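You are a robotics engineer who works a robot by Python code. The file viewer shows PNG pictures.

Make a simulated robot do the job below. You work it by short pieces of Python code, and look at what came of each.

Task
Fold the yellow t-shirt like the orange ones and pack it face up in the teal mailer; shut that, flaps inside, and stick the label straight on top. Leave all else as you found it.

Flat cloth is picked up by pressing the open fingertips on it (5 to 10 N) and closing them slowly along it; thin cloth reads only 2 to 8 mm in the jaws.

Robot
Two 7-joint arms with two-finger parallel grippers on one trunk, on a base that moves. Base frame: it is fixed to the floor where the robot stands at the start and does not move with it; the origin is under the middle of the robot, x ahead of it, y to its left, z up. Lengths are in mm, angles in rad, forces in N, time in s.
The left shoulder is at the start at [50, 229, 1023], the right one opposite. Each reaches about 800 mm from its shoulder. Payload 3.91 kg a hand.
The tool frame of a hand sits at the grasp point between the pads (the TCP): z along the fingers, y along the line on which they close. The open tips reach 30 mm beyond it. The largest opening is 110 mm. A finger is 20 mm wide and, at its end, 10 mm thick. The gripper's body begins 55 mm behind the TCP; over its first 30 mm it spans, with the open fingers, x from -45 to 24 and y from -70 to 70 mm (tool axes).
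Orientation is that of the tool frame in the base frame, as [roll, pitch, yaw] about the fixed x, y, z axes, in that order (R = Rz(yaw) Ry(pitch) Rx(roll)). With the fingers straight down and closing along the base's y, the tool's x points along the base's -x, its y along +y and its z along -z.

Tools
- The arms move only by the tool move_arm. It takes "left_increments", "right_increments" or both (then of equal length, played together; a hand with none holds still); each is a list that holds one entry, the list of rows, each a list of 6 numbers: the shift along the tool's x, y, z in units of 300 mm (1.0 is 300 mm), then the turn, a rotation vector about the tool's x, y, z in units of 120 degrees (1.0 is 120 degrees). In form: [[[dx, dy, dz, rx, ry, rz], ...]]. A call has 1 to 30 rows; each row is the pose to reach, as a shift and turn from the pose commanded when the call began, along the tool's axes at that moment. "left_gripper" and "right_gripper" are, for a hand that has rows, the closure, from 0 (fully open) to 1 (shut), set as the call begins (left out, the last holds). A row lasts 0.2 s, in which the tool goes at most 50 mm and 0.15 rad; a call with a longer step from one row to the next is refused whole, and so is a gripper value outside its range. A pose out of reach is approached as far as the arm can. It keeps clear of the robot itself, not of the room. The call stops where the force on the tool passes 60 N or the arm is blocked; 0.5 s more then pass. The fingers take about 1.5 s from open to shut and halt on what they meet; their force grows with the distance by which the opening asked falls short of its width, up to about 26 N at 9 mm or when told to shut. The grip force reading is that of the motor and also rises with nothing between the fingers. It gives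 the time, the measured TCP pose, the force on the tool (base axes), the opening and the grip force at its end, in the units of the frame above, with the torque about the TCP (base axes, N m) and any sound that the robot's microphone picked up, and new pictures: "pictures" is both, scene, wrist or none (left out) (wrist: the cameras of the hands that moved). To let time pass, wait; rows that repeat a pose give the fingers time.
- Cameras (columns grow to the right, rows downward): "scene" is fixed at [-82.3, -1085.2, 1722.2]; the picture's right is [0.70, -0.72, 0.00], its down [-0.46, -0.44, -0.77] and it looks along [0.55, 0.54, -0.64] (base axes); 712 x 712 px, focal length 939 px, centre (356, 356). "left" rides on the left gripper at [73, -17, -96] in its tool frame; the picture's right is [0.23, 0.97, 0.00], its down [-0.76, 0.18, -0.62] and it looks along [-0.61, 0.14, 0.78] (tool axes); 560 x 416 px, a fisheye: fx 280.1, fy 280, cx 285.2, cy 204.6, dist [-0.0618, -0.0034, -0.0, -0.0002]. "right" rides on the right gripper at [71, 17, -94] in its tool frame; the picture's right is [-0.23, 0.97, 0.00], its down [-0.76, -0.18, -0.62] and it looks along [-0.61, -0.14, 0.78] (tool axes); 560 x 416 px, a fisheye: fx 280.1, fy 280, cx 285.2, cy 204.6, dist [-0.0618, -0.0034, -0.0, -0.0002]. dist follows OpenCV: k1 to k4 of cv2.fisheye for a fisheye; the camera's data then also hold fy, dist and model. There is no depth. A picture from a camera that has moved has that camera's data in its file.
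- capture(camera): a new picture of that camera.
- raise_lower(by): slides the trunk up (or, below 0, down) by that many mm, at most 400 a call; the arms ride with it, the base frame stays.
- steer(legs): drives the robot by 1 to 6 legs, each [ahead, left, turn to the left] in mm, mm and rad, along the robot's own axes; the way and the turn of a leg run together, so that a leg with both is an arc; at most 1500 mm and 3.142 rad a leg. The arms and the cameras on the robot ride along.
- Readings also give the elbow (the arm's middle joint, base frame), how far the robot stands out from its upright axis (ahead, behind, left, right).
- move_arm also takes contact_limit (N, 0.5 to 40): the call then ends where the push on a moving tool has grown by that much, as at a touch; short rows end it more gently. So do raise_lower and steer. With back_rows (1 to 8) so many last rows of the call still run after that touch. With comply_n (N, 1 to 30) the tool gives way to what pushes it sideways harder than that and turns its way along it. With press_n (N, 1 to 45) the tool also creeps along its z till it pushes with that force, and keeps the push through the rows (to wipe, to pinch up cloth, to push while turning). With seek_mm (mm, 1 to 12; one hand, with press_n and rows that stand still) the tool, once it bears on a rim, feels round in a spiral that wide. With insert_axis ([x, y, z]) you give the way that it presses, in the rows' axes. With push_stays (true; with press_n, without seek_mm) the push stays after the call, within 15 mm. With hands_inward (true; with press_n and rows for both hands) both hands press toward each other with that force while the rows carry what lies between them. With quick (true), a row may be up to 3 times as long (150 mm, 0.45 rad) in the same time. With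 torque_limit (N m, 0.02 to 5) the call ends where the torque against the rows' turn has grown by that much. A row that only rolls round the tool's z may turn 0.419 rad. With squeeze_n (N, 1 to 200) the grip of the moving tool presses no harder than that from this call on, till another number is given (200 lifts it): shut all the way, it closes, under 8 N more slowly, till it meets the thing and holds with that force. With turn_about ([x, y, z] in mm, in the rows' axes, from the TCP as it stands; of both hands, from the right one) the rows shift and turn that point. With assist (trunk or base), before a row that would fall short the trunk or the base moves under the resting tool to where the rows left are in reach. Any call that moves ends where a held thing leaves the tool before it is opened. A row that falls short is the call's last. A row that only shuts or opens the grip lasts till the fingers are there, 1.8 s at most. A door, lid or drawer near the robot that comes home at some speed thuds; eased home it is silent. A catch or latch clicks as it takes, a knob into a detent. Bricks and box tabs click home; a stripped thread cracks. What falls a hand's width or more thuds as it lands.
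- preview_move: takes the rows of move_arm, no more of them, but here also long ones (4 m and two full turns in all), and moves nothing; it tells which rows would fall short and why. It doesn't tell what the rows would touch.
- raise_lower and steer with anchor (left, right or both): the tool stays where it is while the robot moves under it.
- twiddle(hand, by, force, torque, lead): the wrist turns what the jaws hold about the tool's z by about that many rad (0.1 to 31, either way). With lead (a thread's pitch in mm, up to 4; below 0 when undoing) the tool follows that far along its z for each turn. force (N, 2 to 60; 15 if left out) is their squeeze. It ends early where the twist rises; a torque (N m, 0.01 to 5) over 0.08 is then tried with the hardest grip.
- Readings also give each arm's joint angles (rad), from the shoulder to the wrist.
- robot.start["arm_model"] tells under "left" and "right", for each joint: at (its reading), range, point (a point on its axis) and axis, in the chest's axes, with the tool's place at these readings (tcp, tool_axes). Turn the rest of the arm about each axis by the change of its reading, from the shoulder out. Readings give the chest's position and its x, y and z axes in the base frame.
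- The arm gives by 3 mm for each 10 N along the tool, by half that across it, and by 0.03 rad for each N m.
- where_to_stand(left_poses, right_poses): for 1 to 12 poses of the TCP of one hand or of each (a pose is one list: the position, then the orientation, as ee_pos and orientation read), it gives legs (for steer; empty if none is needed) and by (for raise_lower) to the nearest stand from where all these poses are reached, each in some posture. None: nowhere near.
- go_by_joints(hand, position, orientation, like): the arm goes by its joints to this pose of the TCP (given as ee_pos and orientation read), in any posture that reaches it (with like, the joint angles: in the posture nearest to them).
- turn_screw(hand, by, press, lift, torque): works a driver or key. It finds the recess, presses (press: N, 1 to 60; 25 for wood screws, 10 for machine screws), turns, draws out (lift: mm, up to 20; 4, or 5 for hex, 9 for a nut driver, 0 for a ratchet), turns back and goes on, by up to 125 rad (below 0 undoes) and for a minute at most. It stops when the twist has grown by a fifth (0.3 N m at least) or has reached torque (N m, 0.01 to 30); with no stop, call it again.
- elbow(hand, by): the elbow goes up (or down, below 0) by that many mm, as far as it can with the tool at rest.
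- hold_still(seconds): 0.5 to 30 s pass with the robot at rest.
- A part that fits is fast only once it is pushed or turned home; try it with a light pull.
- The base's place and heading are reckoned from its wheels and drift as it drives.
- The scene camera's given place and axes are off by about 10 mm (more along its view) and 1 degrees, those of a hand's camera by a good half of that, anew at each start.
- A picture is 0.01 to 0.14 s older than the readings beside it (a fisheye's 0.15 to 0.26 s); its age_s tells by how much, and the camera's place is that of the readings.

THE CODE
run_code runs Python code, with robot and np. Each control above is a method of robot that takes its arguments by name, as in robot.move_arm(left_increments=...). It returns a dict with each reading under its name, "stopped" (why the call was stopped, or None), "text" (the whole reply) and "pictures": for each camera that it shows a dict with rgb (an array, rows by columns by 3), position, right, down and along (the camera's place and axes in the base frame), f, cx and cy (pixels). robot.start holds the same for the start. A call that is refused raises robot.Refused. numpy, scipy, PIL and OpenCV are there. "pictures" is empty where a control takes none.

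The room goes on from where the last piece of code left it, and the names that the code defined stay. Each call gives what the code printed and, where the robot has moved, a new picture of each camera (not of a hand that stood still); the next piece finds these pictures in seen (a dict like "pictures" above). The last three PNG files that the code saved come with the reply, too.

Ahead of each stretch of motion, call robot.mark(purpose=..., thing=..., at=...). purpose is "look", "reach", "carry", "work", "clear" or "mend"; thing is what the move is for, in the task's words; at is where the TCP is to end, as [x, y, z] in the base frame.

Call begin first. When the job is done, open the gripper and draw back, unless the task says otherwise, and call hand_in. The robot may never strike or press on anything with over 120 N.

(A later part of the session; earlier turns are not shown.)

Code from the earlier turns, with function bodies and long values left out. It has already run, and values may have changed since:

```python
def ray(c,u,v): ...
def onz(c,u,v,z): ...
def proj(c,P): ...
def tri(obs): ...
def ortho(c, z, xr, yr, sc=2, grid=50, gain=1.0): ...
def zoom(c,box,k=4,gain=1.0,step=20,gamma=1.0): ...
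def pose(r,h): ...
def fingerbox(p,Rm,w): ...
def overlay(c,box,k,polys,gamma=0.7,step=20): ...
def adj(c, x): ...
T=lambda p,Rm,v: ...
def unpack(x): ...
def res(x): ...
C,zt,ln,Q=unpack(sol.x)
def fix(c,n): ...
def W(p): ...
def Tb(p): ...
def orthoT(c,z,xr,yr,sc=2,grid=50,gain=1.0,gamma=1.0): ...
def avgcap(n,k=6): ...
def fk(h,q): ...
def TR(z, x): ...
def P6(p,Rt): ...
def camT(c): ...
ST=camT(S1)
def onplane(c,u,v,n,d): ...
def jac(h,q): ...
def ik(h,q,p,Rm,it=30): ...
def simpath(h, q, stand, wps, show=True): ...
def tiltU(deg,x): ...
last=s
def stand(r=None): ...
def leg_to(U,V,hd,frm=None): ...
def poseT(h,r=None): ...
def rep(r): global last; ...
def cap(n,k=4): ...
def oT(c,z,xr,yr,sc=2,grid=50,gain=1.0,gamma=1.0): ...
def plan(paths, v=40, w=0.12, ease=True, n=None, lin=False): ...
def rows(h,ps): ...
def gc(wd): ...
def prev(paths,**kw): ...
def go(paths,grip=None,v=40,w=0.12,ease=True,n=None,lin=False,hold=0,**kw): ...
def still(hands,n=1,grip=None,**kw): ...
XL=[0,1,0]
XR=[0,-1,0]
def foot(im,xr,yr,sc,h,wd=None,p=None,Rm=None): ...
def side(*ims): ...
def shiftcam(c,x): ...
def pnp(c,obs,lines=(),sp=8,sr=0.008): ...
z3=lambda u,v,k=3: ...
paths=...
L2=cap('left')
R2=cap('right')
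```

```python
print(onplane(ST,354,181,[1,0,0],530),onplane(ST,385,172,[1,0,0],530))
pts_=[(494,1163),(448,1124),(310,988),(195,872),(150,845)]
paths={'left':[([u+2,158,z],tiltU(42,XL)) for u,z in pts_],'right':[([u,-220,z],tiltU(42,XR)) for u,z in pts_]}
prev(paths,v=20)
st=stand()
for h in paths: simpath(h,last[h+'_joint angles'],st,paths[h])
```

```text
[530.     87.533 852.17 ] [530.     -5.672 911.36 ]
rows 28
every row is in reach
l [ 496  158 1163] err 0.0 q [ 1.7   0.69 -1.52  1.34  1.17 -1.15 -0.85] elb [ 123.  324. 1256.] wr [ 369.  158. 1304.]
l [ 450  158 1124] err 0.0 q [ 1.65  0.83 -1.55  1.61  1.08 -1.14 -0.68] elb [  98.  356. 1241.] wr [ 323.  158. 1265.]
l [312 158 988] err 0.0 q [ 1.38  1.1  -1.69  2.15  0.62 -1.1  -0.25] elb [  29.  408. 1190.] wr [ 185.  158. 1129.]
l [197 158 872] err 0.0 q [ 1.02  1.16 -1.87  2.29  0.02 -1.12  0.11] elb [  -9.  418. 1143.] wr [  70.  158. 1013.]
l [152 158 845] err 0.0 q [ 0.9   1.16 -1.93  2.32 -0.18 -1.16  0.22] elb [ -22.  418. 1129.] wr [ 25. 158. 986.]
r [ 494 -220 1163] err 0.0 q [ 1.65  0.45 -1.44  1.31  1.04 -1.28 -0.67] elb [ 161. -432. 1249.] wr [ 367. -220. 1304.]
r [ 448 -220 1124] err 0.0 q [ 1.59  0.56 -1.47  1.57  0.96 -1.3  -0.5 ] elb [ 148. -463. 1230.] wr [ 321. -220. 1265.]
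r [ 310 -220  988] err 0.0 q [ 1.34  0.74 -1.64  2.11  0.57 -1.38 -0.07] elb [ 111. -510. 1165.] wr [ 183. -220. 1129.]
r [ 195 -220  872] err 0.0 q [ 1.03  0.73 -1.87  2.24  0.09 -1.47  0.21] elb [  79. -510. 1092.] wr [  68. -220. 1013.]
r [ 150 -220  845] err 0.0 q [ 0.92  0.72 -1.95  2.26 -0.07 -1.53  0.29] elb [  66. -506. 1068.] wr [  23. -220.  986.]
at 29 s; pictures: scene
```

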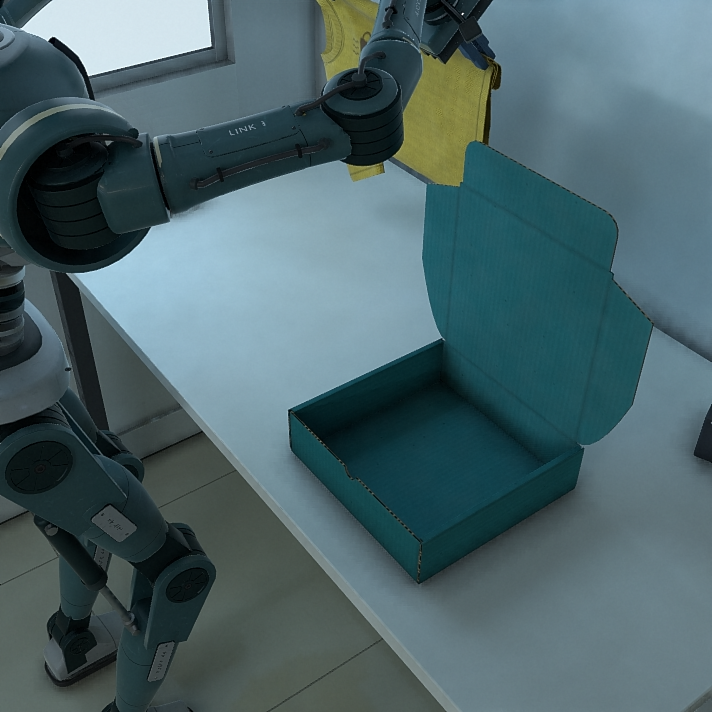

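```python
r=go(paths,v=20)
L2=cap('left');R2=cap('right')
side(zoom(L2,(0,0,560,300),2,step=0)).save('a.png'); zoom(R2,(0,0,560,300),2,step=0,gamma=.8).save('b.png')
```

```text
t 34.5 stopped: None stand [-176.31  -87.85    0.   1222.5 ]
  left p [151.4 157.9 845.3] z [ 0.67 -0.   -0.74] x [ 0.  1. -0.] F [ 0.3 -0.7 -0.1] w 3.8 gf 25.9 elb [ -22.  418. 1131.] q [ 0.9   1.17 -1.94  2.32 -0.19 -1.15  0.22]
  right p [ 149.9 -219.6  845.3] z [ 0.67  0.   -0.74] x [-0. -1. -0.] F [-0.1  1.  -0.2] w 5.5 gf 4.3 elb [  64. -507. 1066.] q [ 0.92  0.71 -1.95  2.26 -0.07 -1.53  0.29]
  extra {"left joints allow a turn about the tool's z of": [3.491, -4.712], "right joints allow a turn about the tool's z of": [3.84, -3.84]}
at 35 s; pictures: scene, right, left, a.png, b.png
```

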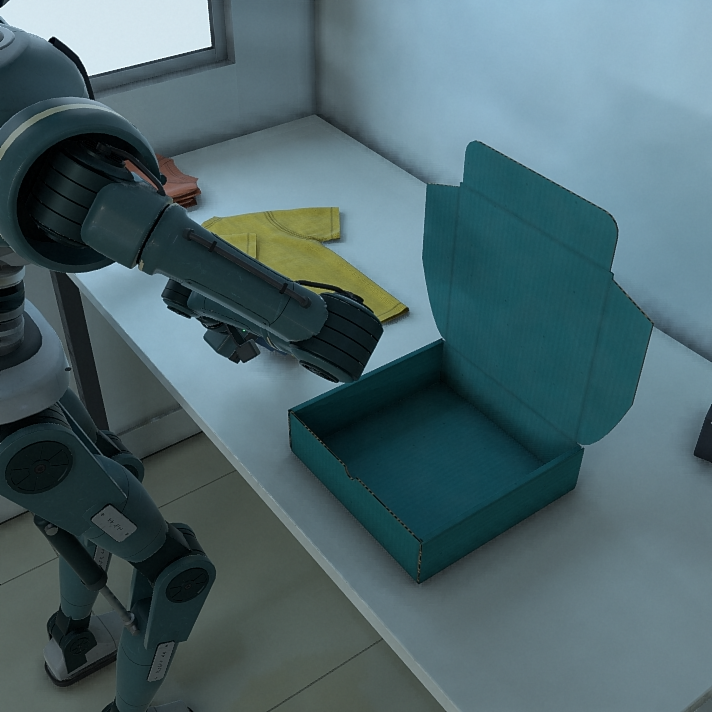

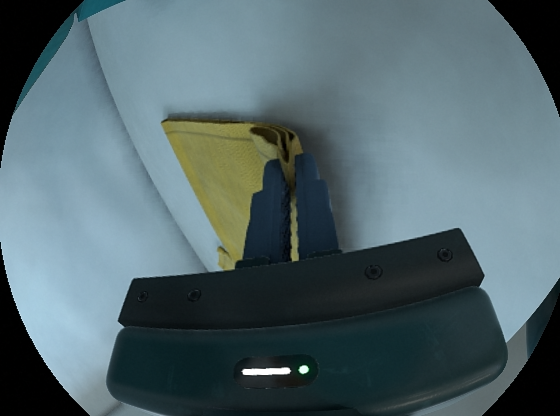

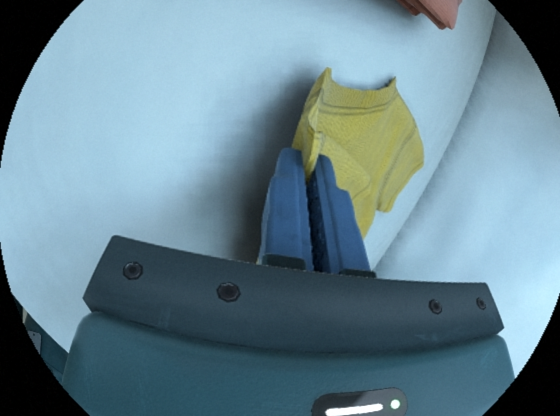

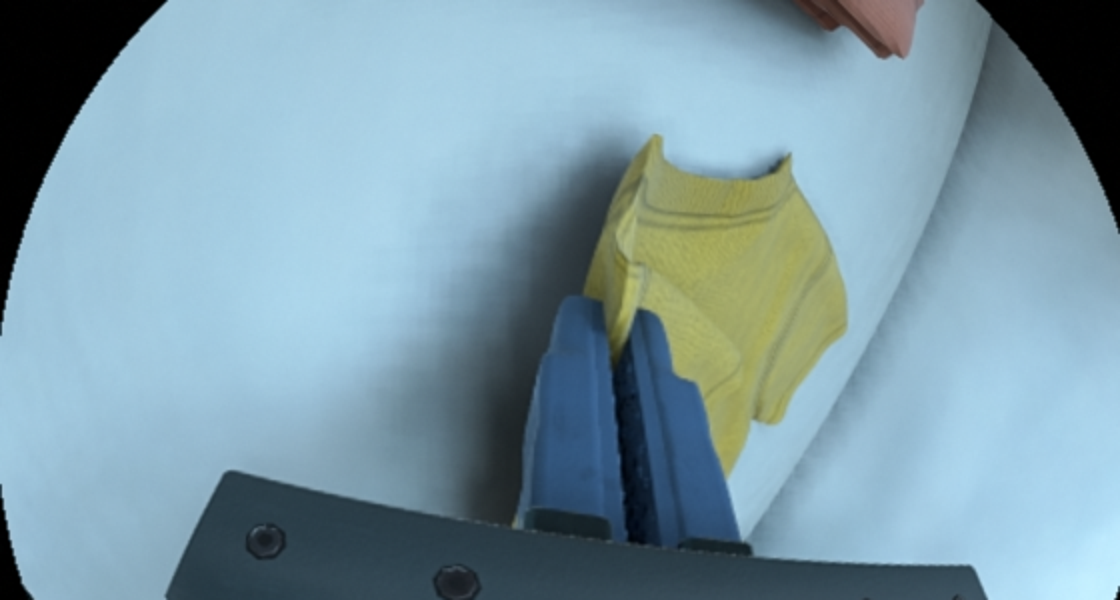

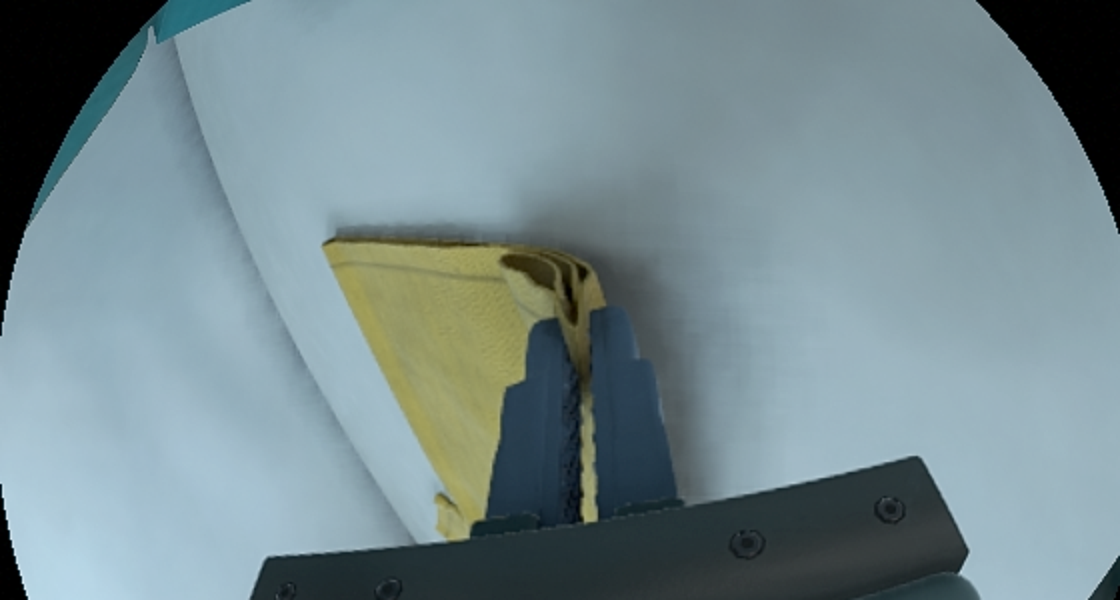

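```python
S2=cap('scene')
oT(S2,zt+5,(50,600),(-320,300),2,gain=1.2).save('a.png')
for U in (125,105,90):
    p2={'left':[([U+2,158,843],tiltU(42,XL)),([U-28,158,850],tiltU(38,XL))],'right':[([U,-220,843],tiltU(42,XR)),([U-30,-220,850],tiltU(38,XR))]}
    prev(p2,v=15)
    for h in p2: simpath(h,last[h+'_joint angles'],st,p2[h])
simpath('left',[1.24,0.44,-1.65,0.84,1.5,-1.2,-1.14],st,[([u,75,829],tiltU(0,XL)) for u in(420,430,440,450)])
```

```text
rows 6
every row is in reach
l [127 158 843] err 0.0 q [ 0.85  1.18 -1.96  2.36 -0.27 -1.2   0.25] elb [ -31.  421. 1127.] wr [ -0. 158. 984.]
l [ 97 158 850] err 0.0 q [ 0.83  1.22 -1.99  2.44 -0.24 -1.23  0.22] elb [ -41.  426. 1134.] wr [ -20.  158. 1000.]
r [ 125 -220  843] err 0.0 q [ 0.87  0.71 -1.98  2.3  -0.13 -1.59  0.31] elb [  58. -505. 1058.] wr [  -2. -220.  984.]
r [  95 -220  850] err 0.0 q [ 0.85  0.72 -1.99  2.38 -0.09 -1.65  0.31] elb [  53. -506. 1054.] wr [ -22. -220. 1000.]
rows 8
right hand would fall short: row 8 (row 8: the arm would meet the robot's body; short by 6.0 mm and 0.017 rad; no clear posture reaches the last pose from here; it does with the base 0.0 mm ahead and 100.0 to the left; it does with the tool turned by [-0.105, 0.209, -0.122] rad about the base axes; with assist the robot looks for a place from which the rows are in reach)
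l [107 158 843] err 0.0 q [ 0.8   1.19 -1.99  2.39 -0.34 -1.23  0.27] elb [ -38.  423. 1126.] wr [-20. 158. 984.]
l [ 77 158 850] err 0.0 q [ 0.79  1.23 -2.02  2.47 -0.31 -1.26  0.25] elb [ -48.  428. 1132.] wr [ -40.  158. 1000.]
r [ 105 -220  843] err 0.0 q [ 0.84  0.7  -2.01  2.33 -0.18 -1.64  0.33] elb [  53. -504. 1050.] wr [ -22. -220.  984.]
r [  75 -220  850] err 0.0 q [ 0.81  0.7  -2.02  2.41 -0.15 -1.7   0.32] elb [  47. -504. 1045.] wr [ -42. -220. 1000.]
rows 9
right hand would fall short: row 6, 7, 8, 9 (row 6: the arm would meet the robot's body; short by 3.0 mm and 0.0 rad; no clear posture reaches the last pose from here; it does with the base 0.0 mm ahead and 100.0 to the left; it does with the tool turned by [-0.105, 0.209, -0.122] rad about the base axes; with assist the robot looks for a place from which the rows are in reach)
l [ 92 158 843] err 0.1 q [ 0.77  1.2  -2.01  2.41 -0.39 -1.26  0.29] elb [ -43.  424. 1124.] wr [-35. 158. 984.]
l [ 62 158 850] err 0.0 q [ 0.75  1.24 -2.04  2.49 -0.37 -1.29  0.27] elb [ -53.  429. 1130.] wr [ -55.  158. 1000.]
r [  90 -220  843] err 0.0 q [ 0.81  0.7  -2.04  2.35 -0.22 -1.68  0.34] elb [  48. -502. 1044.] wr [ -37. -220.  984.]
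r [  60 -220  850] err 0.0 q [ 0.78  0.69 -2.05  2.42 -0.19 -1.74  0.33] elb [  43. -501. 1038.] wr [ -57. -220. 1000.]
l [420  75 829] err 0.1 q [ 1.25  0.23 -1.66  0.7   1.49 -1.22 -1.07] elb [ 163.  192. 1123.] wr [ 420.   75. 1019.]
l [430  75 829] err 0.0 q [ 1.24  0.17 -1.65  0.58  1.5  -1.23 -1.14] elb [ 165.  175. 1121.] wr [ 430.   75. 1019.]
l [440  75 829] err 0.0 q [ 1.24  0.09 -1.63  0.41  1.52 -1.23 -1.24] elb [ 167.  149. 1120.] wr [ 440.   75. 1019.]
l [450  75 829] err 4.9 q [ 1.24  0.02 -1.65  0.27  1.56 -1.23 -1.31] elb [ 167.  129. 1120.] wr [ 445.   76. 1020.]
at 35 s; pictures: scene, a.png
```

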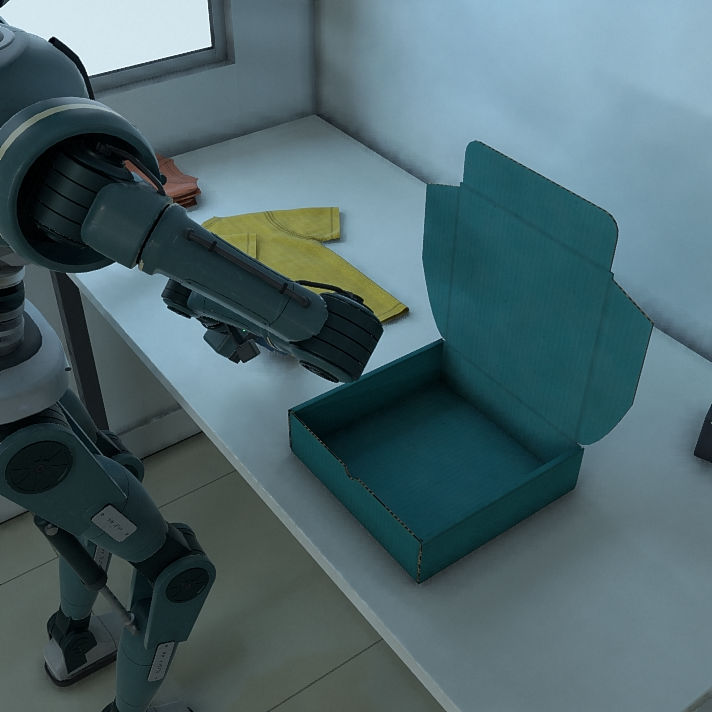

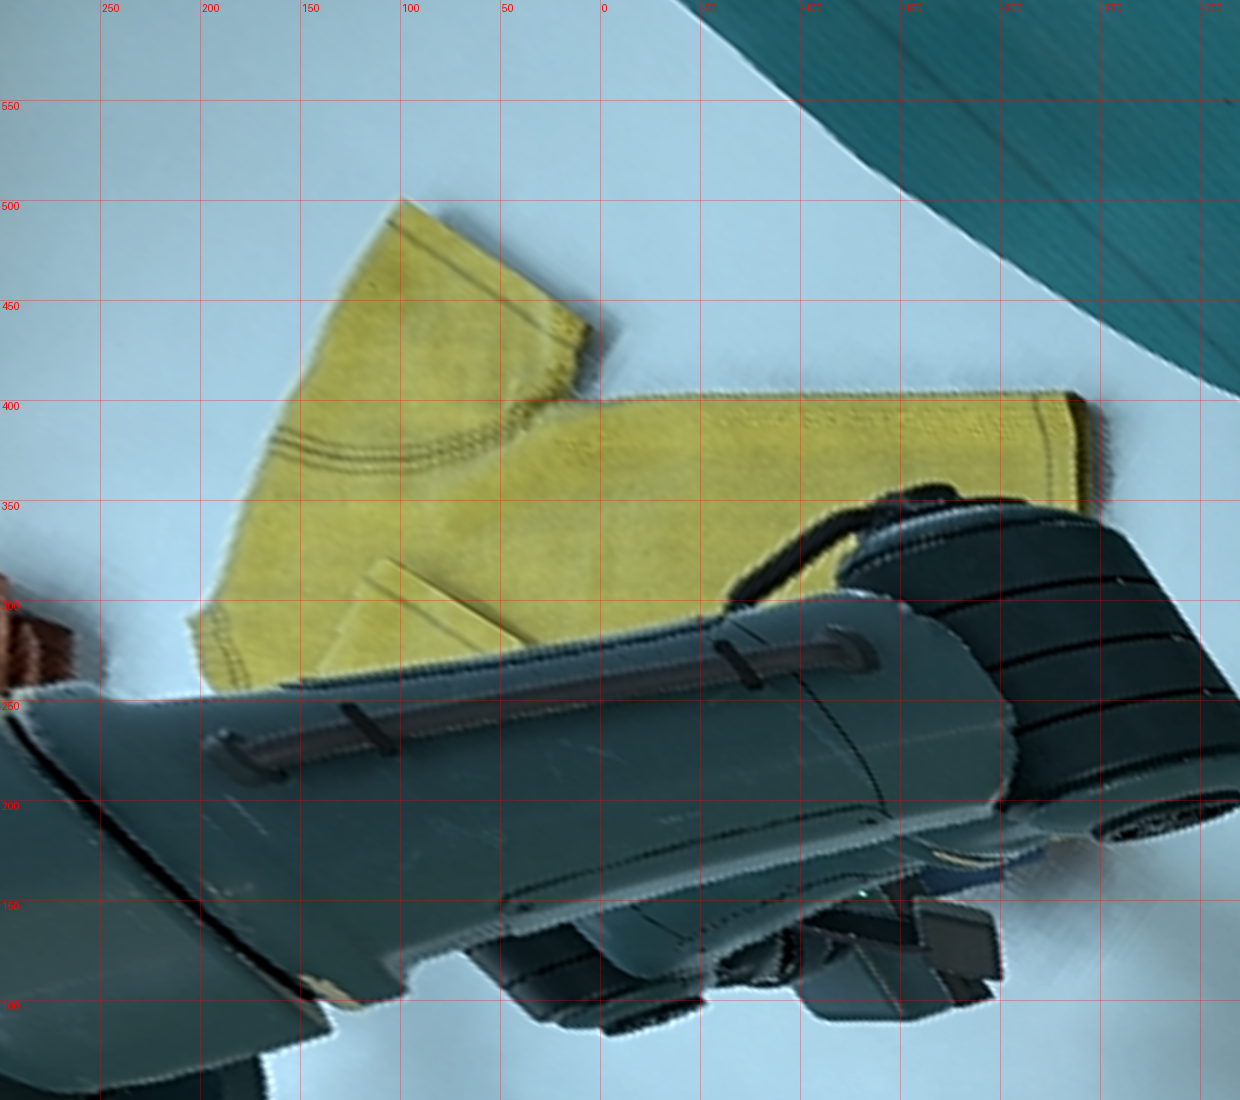

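```python
p2={'left':[([110,158,843],tiltU(37,XL)),([82,158,851],tiltU(33,XL))],'right':[([108,-220,843],tiltU(37,XR)),([80,-220,851],tiltU(33,XR))]}
prev(p2,v=15)
r=go({h:p2[h][:1] for h in p2},v=15)
robot.mark(purpose='clear',thing='yellow t-shirt',at=list(W([80,-220,851])))
r=go({h:[p2[h][0],p2[h][1]] for h in p2},grip={'left':30,'right':30},v=7)
L2=cap('left');R2=cap('right')
side(zoom(L2,(100,0,500,280),2,step=0),zoom(R2,(100,0,500,280),2,step=0,gamma=.8)).save('a.png')
```

```text
rows 7
every row is in reach
t 36.4 stopped: None stand [-176.31  -87.85    0.   1223.4 ]
  left p [109.9 156.7 842.4] z [ 0.61  0.   -0.8 ] x [-0.  1.  0.] F [ 0.6 -0.9 -0.2] w 3.8 gf 26.2 elb [ -34.  423. 1131.] q [ 0.84  1.2  -1.96  2.4  -0.19 -1.2   0.21]
  right p [ 108.2 -219.7  842.8] z [ 0.6 -0.  -0.8] x [ 0. -1.  0.] F [0.3 1.1 0. ] w 5.5 gf 4.6 elb [  58. -506. 1059.] q [ 0.88  0.71 -1.98  2.33 -0.04 -1.6   0.3 ]
  extra {"left joints allow a turn about the tool's z of": [3.491, -2.967], "right joints allow a turn about the tool's z of": [3.665, -3.84]}
t 38.1 stopped: None stand [-176.31  -87.85    0.   1223.4 ]
  left p [ 82.7 158.7 851.2] z [ 0.54 -0.   -0.84] x [-0.  1. -0.] F [0.2 0.  0. ] w 29.6 gf 0.1 elb [ -46.  429. 1141.] q [ 0.83  1.25 -1.97  2.47 -0.13 -1.21  0.18]
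  right p [  79.3 -220.3  851.4] z [ 0.55  0.   -0.84] x [ 0. -1.  0.] F [-0.   0.6 -0.2] w 30.4 gf 0.0 elb [  52. -507. 1055.] q [ 0.85  0.72 -1.98  2.41 -0.01 -1.65  0.3 ]
  extra {"left joints allow a turn about the tool's z of": [3.316, -2.967], "right joints allow a turn about the tool's z of": [3.316, -3.84]}
at 38 s; pictures: scene, right, left, a.png
```

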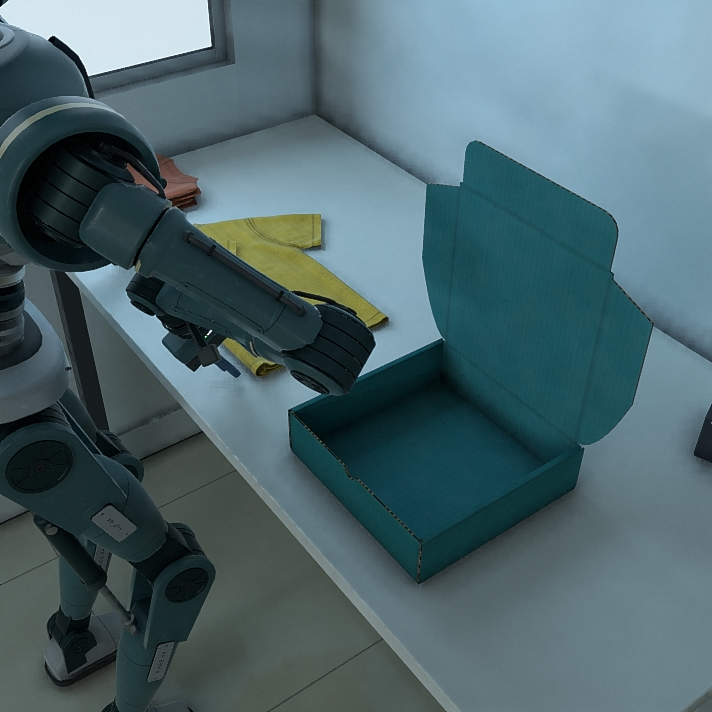

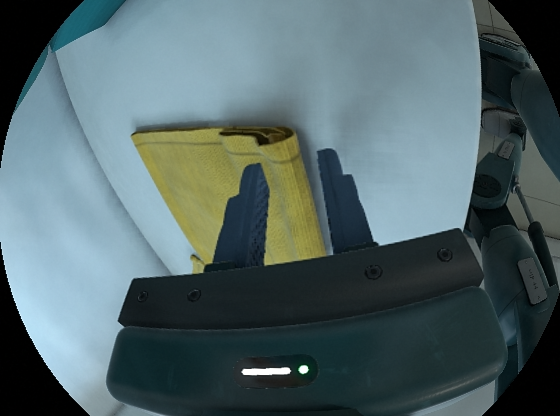

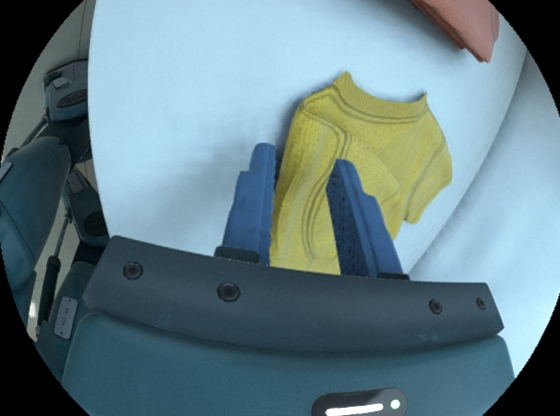

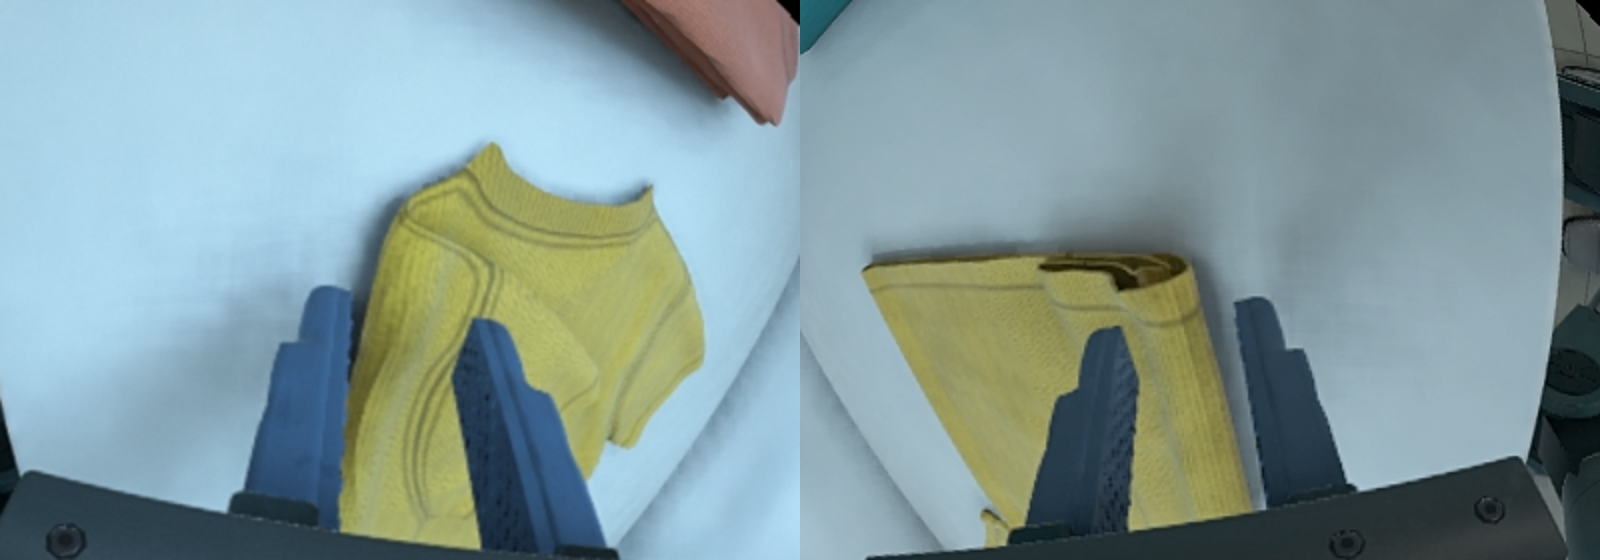

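```python
robot.mark(purpose='reach',thing='yellow t-shirt',at=list(W([430,85,830])))
p3={'left':[([105,150,885],tiltU(24,XL)),([220,130,935],tiltU(8,XL)),([370,100,950],tiltU(0,XL))],'right':[([103,-220,885],tiltU(24,XR)),([200,-218,935],tiltU(8,XR)),([320,-215,950],tiltU(0,XR))]}
prev(p3,v=35)
r=go(p3,grip={'left':48,'right':48},v=35)
L2=cap('left');R2=cap('right');S2=cap('scene')
oT(L2,zt+8,(50,520),(-100,260),3,gain=1.2).save('a.png')
oT(R2,zt+8,(50,520),(-300,60),3,gain=1.4).save('b.png')
```

```text
rows 12
left hand would fall short: row 2 (row 2: joint 4 at its end (1 is at the shoulder); short by 8.0 mm and 0.035 rad; another posture of the arm reaches the last pose; with assist the robot looks for a place from which the rows are in reach)
t 39.0 stopped: None stand [-176.31  -87.85    0.   1222.5 ]
  left p [ 93.5 153.8 869. ] z [ 0.47  0.   -0.88] x [-0.  1.  0.] F [ 0.1  0.  -0.1] w 47.7 gf 0.1 elb [ -38.  429. 1149.] q [ 0.93  1.25 -1.91  2.51  0.12 -1.24  0.07]
  right p [  95.8 -220.7  875.6] z [ 0.45  0.   -0.89] x [ 0. -1. -0.] F [ 0.   0.3 -0.6] w 47.5 gf 0.1 elb [  67. -515. 1080.] q [ 0.96  0.75 -1.87  2.45  0.28 -1.61  0.24]
  extra {'left hand out of reach, approached as far as the arm can': 'row 2 (row 2: joint 4 at its end (1 is at the shoulder); short by 8.0 mm and 0.035 rad)', "left joints allow a turn about the tool's z of": [3.316, -3.142], "right joints allow a turn about the tool's z of": [3.84, -3.84]}
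at 39 s; pictures: scene, right, left, a.png, b.png
```

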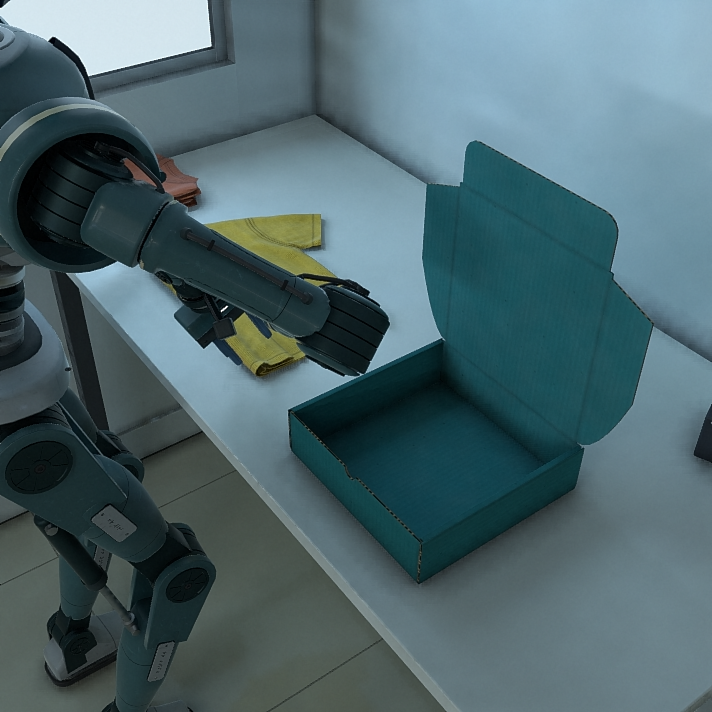

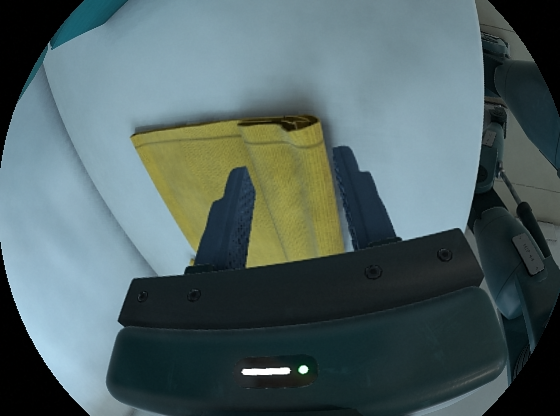

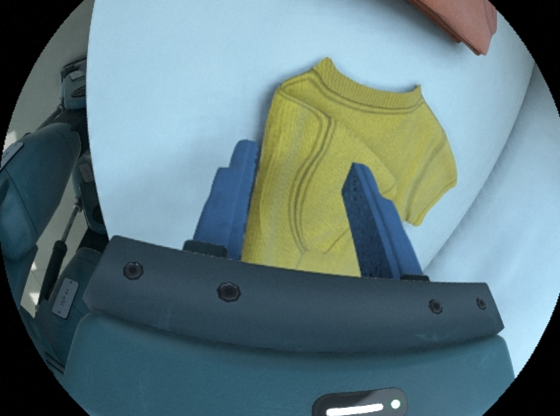

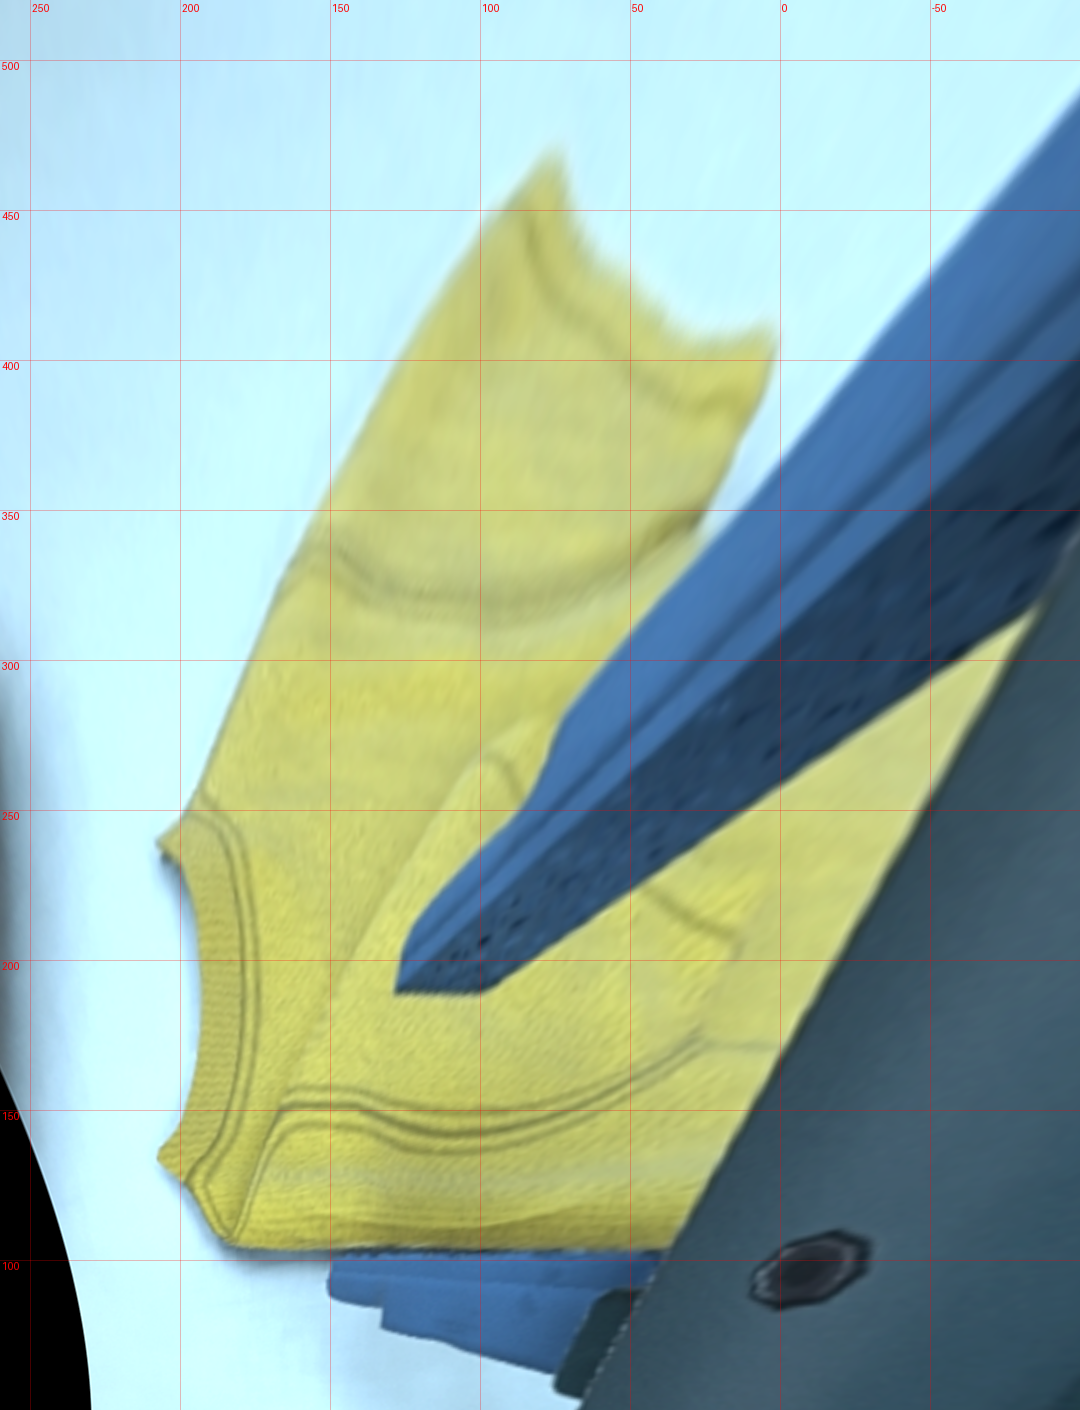

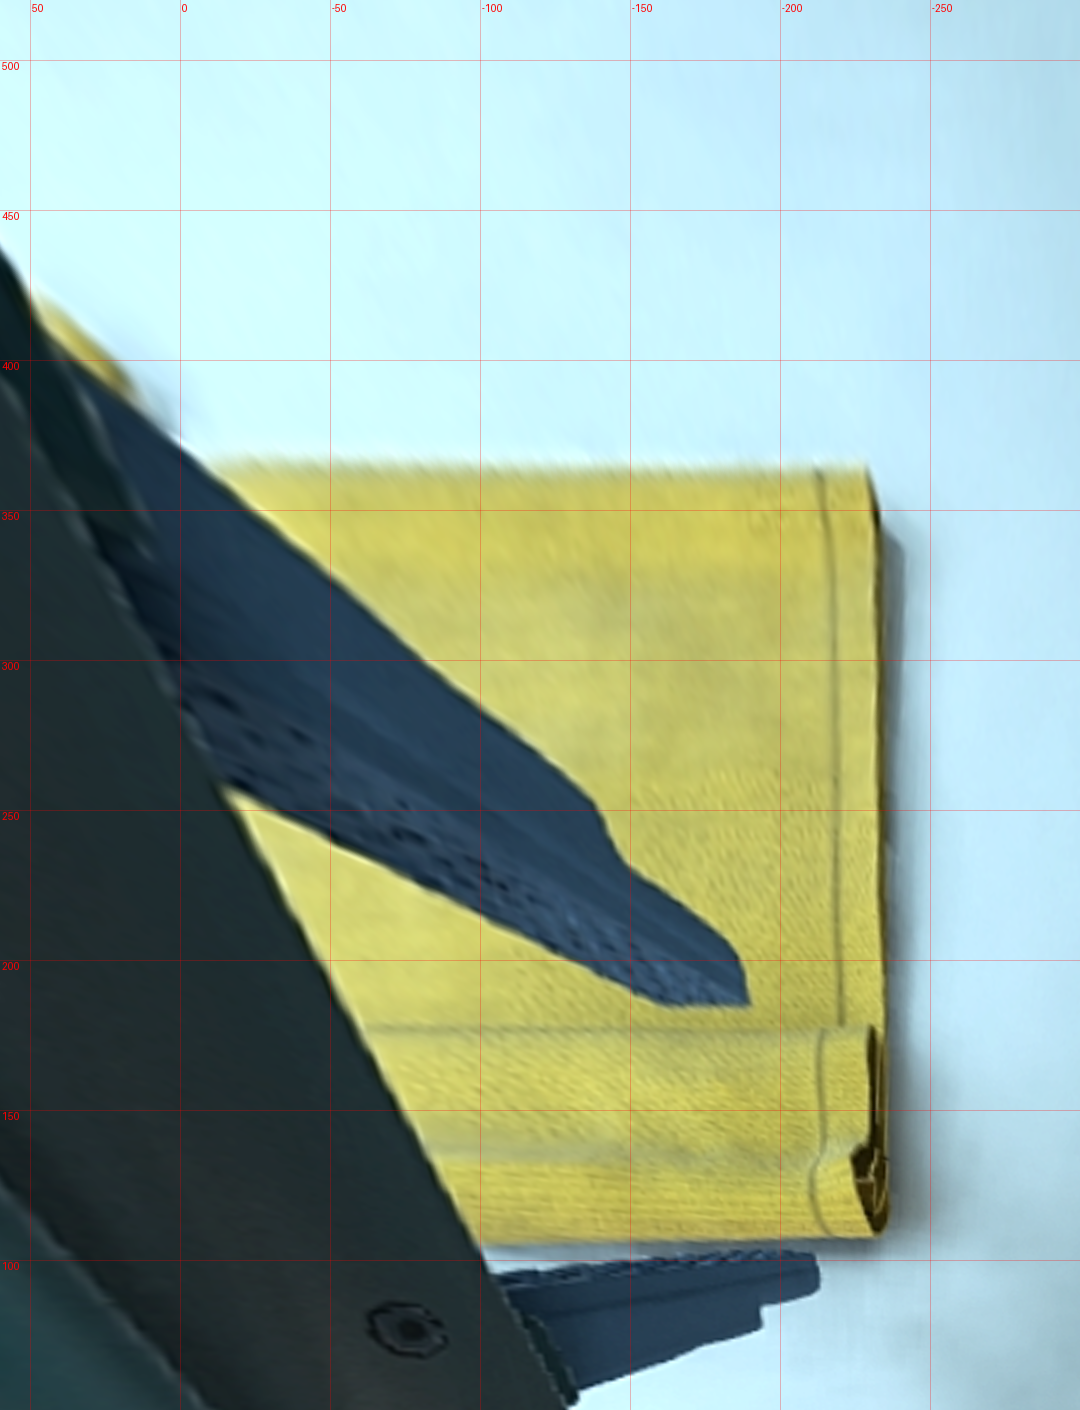

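```python
def go(paths,grip=None,v=40,w=0.12,ease=True,n=None,lin=False,hold=0,check=True,**kw):
    pl=plan(paths,v,w,ease,n,lin)
    a={h+'_increments':[rows(h,ps+[ps[-1]]*hold)] for h,ps in pl.items()}
    if check:
        tx=robot.preview_move(**a)['text']
        if not tx.startswith('every row is in reach'): raise RuntimeError(tx)
    for h,g in (grip or {}).items(): a[h+'_gripper']=gc(g)
    return rep(robot.move_arm(**a,**kw))
p3={'left':[([122,150,880],tiltU(15,XL)),([220,130,925],tiltU(4,XL)),([370,100,950],tiltU(0,XL))],'right':[([122,-220,888],tiltU(15,XR)),([200,-218,928],tiltU(4,XR)),([320,-212,950],tiltU(0,XR))]}
r=go(p3,v=35)
L2=cap('left');R2=cap('right');S2=cap('scene')
oT(L2,zt+8,(50,520),(-100,260),3,gain=1.2).save('a.png')
oT(R2,zt+8,(50,520),(-300,60),3,gain=1.4).save('b.png')
```

```text
t 41.9 stopped: None stand [-176.31  -87.85    0.   1223.  ]
  left p [369.9  99.8 950.9] z [-0.   -0.01 -1.  ] x [-0.  1. -0.] F [-0.2  0.2  0.1] w 47.7 gf 0.0 elb [ 142.  292. 1184.] q [ 1.43  0.58 -1.61  1.33  1.49 -1.43 -0.81]
  right p [ 320.5 -212.6  949.4] z [-0. -0. -1.] x [-0. -1.  0.] F [-0.3  0.4 -0.5] w 47.5 gf 0.0 elb [ 144. -455. 1153.] q [ 1.31  0.52 -1.46  1.53  1.35 -1.54 -0.56]
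  extra {"left joints allow a turn about the tool's z of": [2.094, -3.84], "right joints allow a turn about the tool's z of": [3.84, -2.443]}
at 42 s; pictures: scene, right, left, a.png, b.png
```

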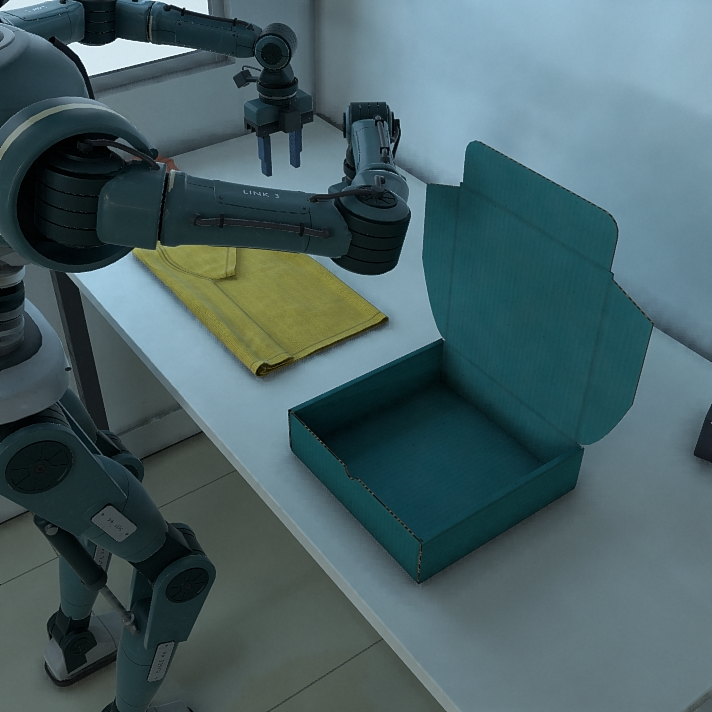

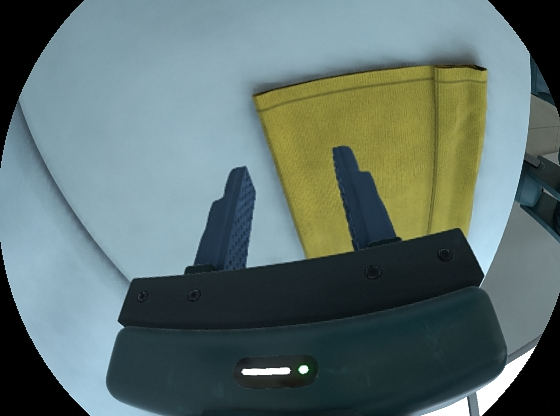

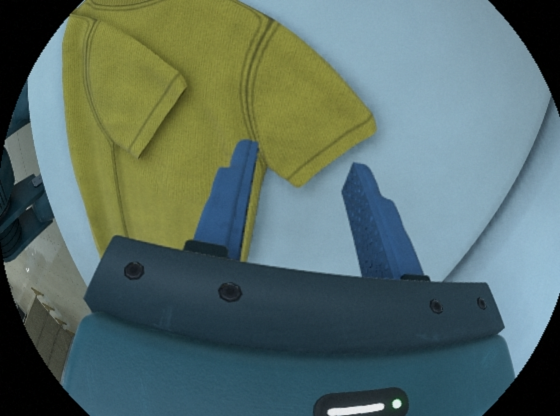

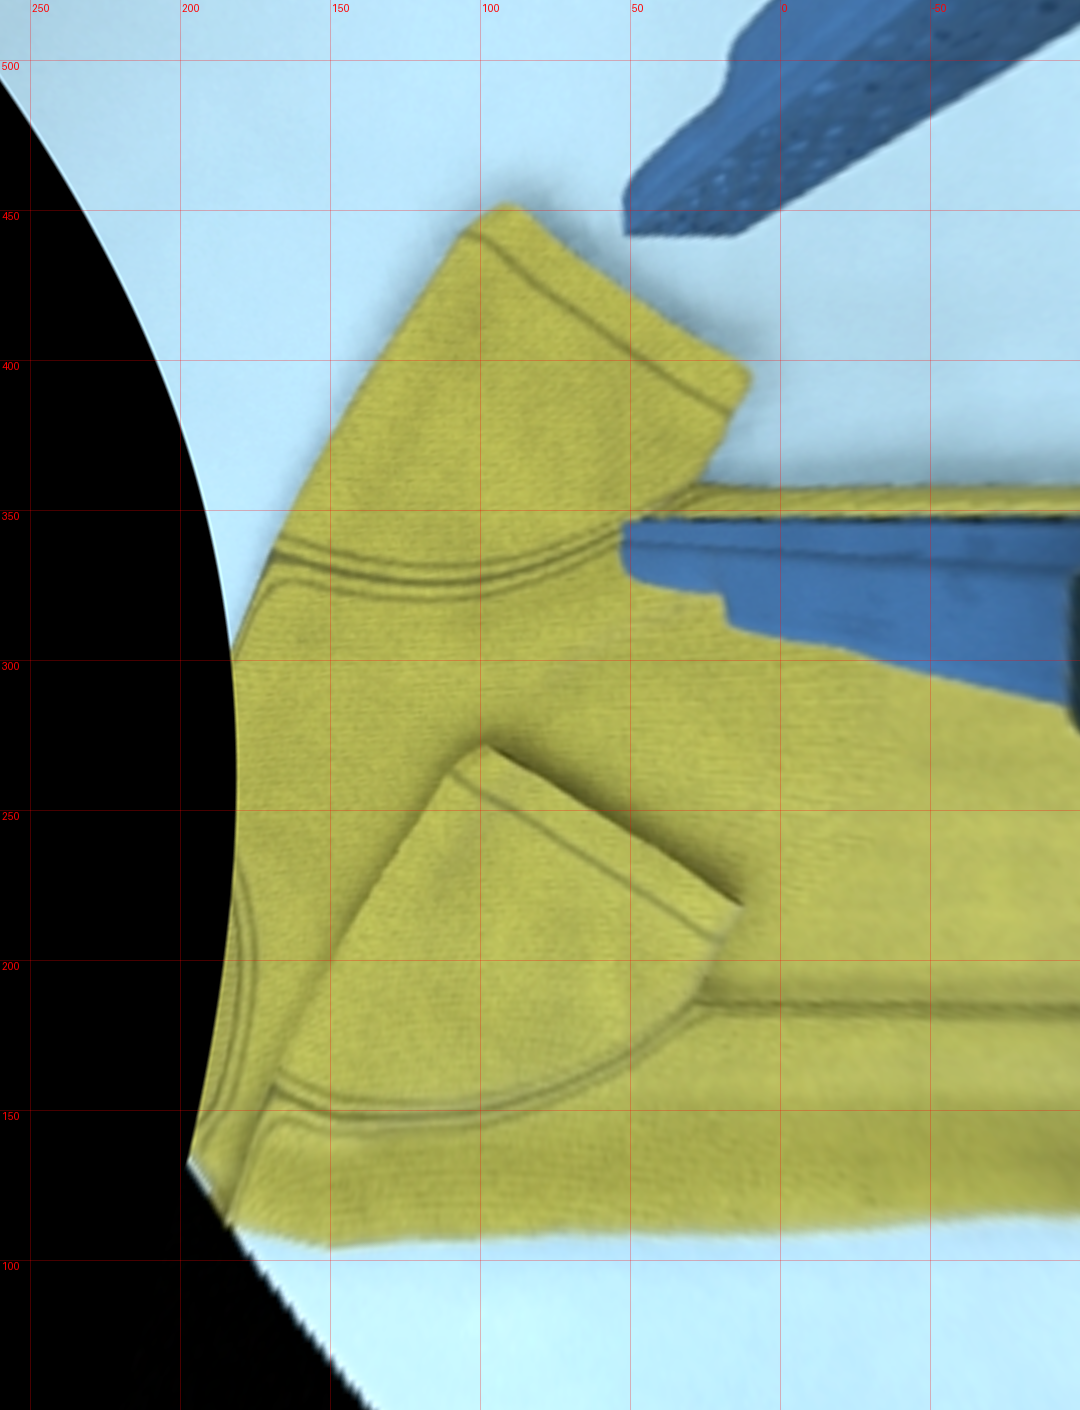

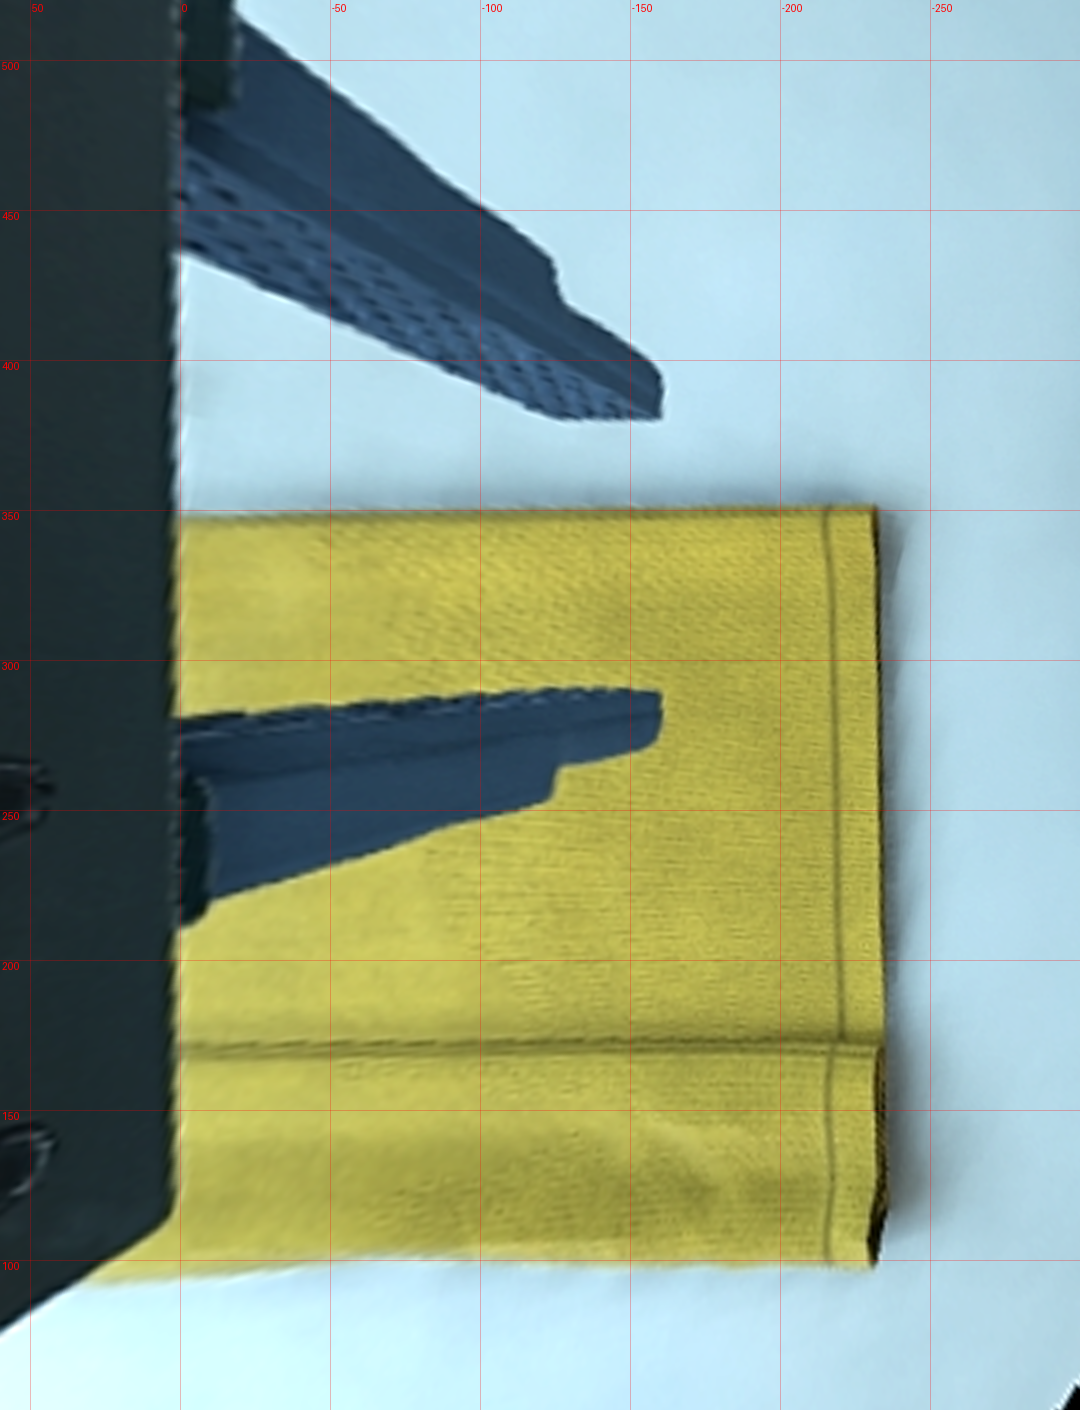

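```python
p4={'left':[([425,94,880],tiltU(0,XL)),([436,92,834],tiltU(0,XL))],'right':[([338,-213,880],tiltU(0,XR)),([342,-213,833],tiltU(0,XR))]}
r=go(p4,grip={'left':44,'right':40},v=28)
L2=cap('left');R2=cap('right')
a=foot(oT(L2,zt+7,(300,500),(20,200),4,grid=20),(300,500),(20,200),4,'left')
b=foot(oT(R2,zt+7,(220,420),(-290,-110),4,grid=20),(220,420),(-290,-110),4,'right')
side(a,b).save('a.png')
```

```text
t 44.3 stopped: None stand [-176.31  -87.85    0.   1223.5 ]
  left p [437.1  92.3 833.7] z [-0.  0. -1.] x [ 0.  1. -0.] F [0.1 0.  0.1] w 43.7 gf 0.0 elb [ 165.  175. 1121.] q [ 1.23  0.18 -1.58  0.52  1.46 -1.25 -1.21]
  right p [ 341.6 -212.8  832.8] z [-0.  0. -1.] x [-0. -1. -0.] F [ 0.1  0.1 -0.2] w 40.5 gf 0.0 elb [ 140. -421. 1103.] q [ 1.14  0.4  -1.53  1.23  1.24 -1.32 -0.7 ]
  extra {"left joints allow a turn about the tool's z of": [1.745, -4.189], "right joints allow a turn about the tool's z of": [3.84, -2.269]}
at 44 s; pictures: scene, right, left, a.png
```

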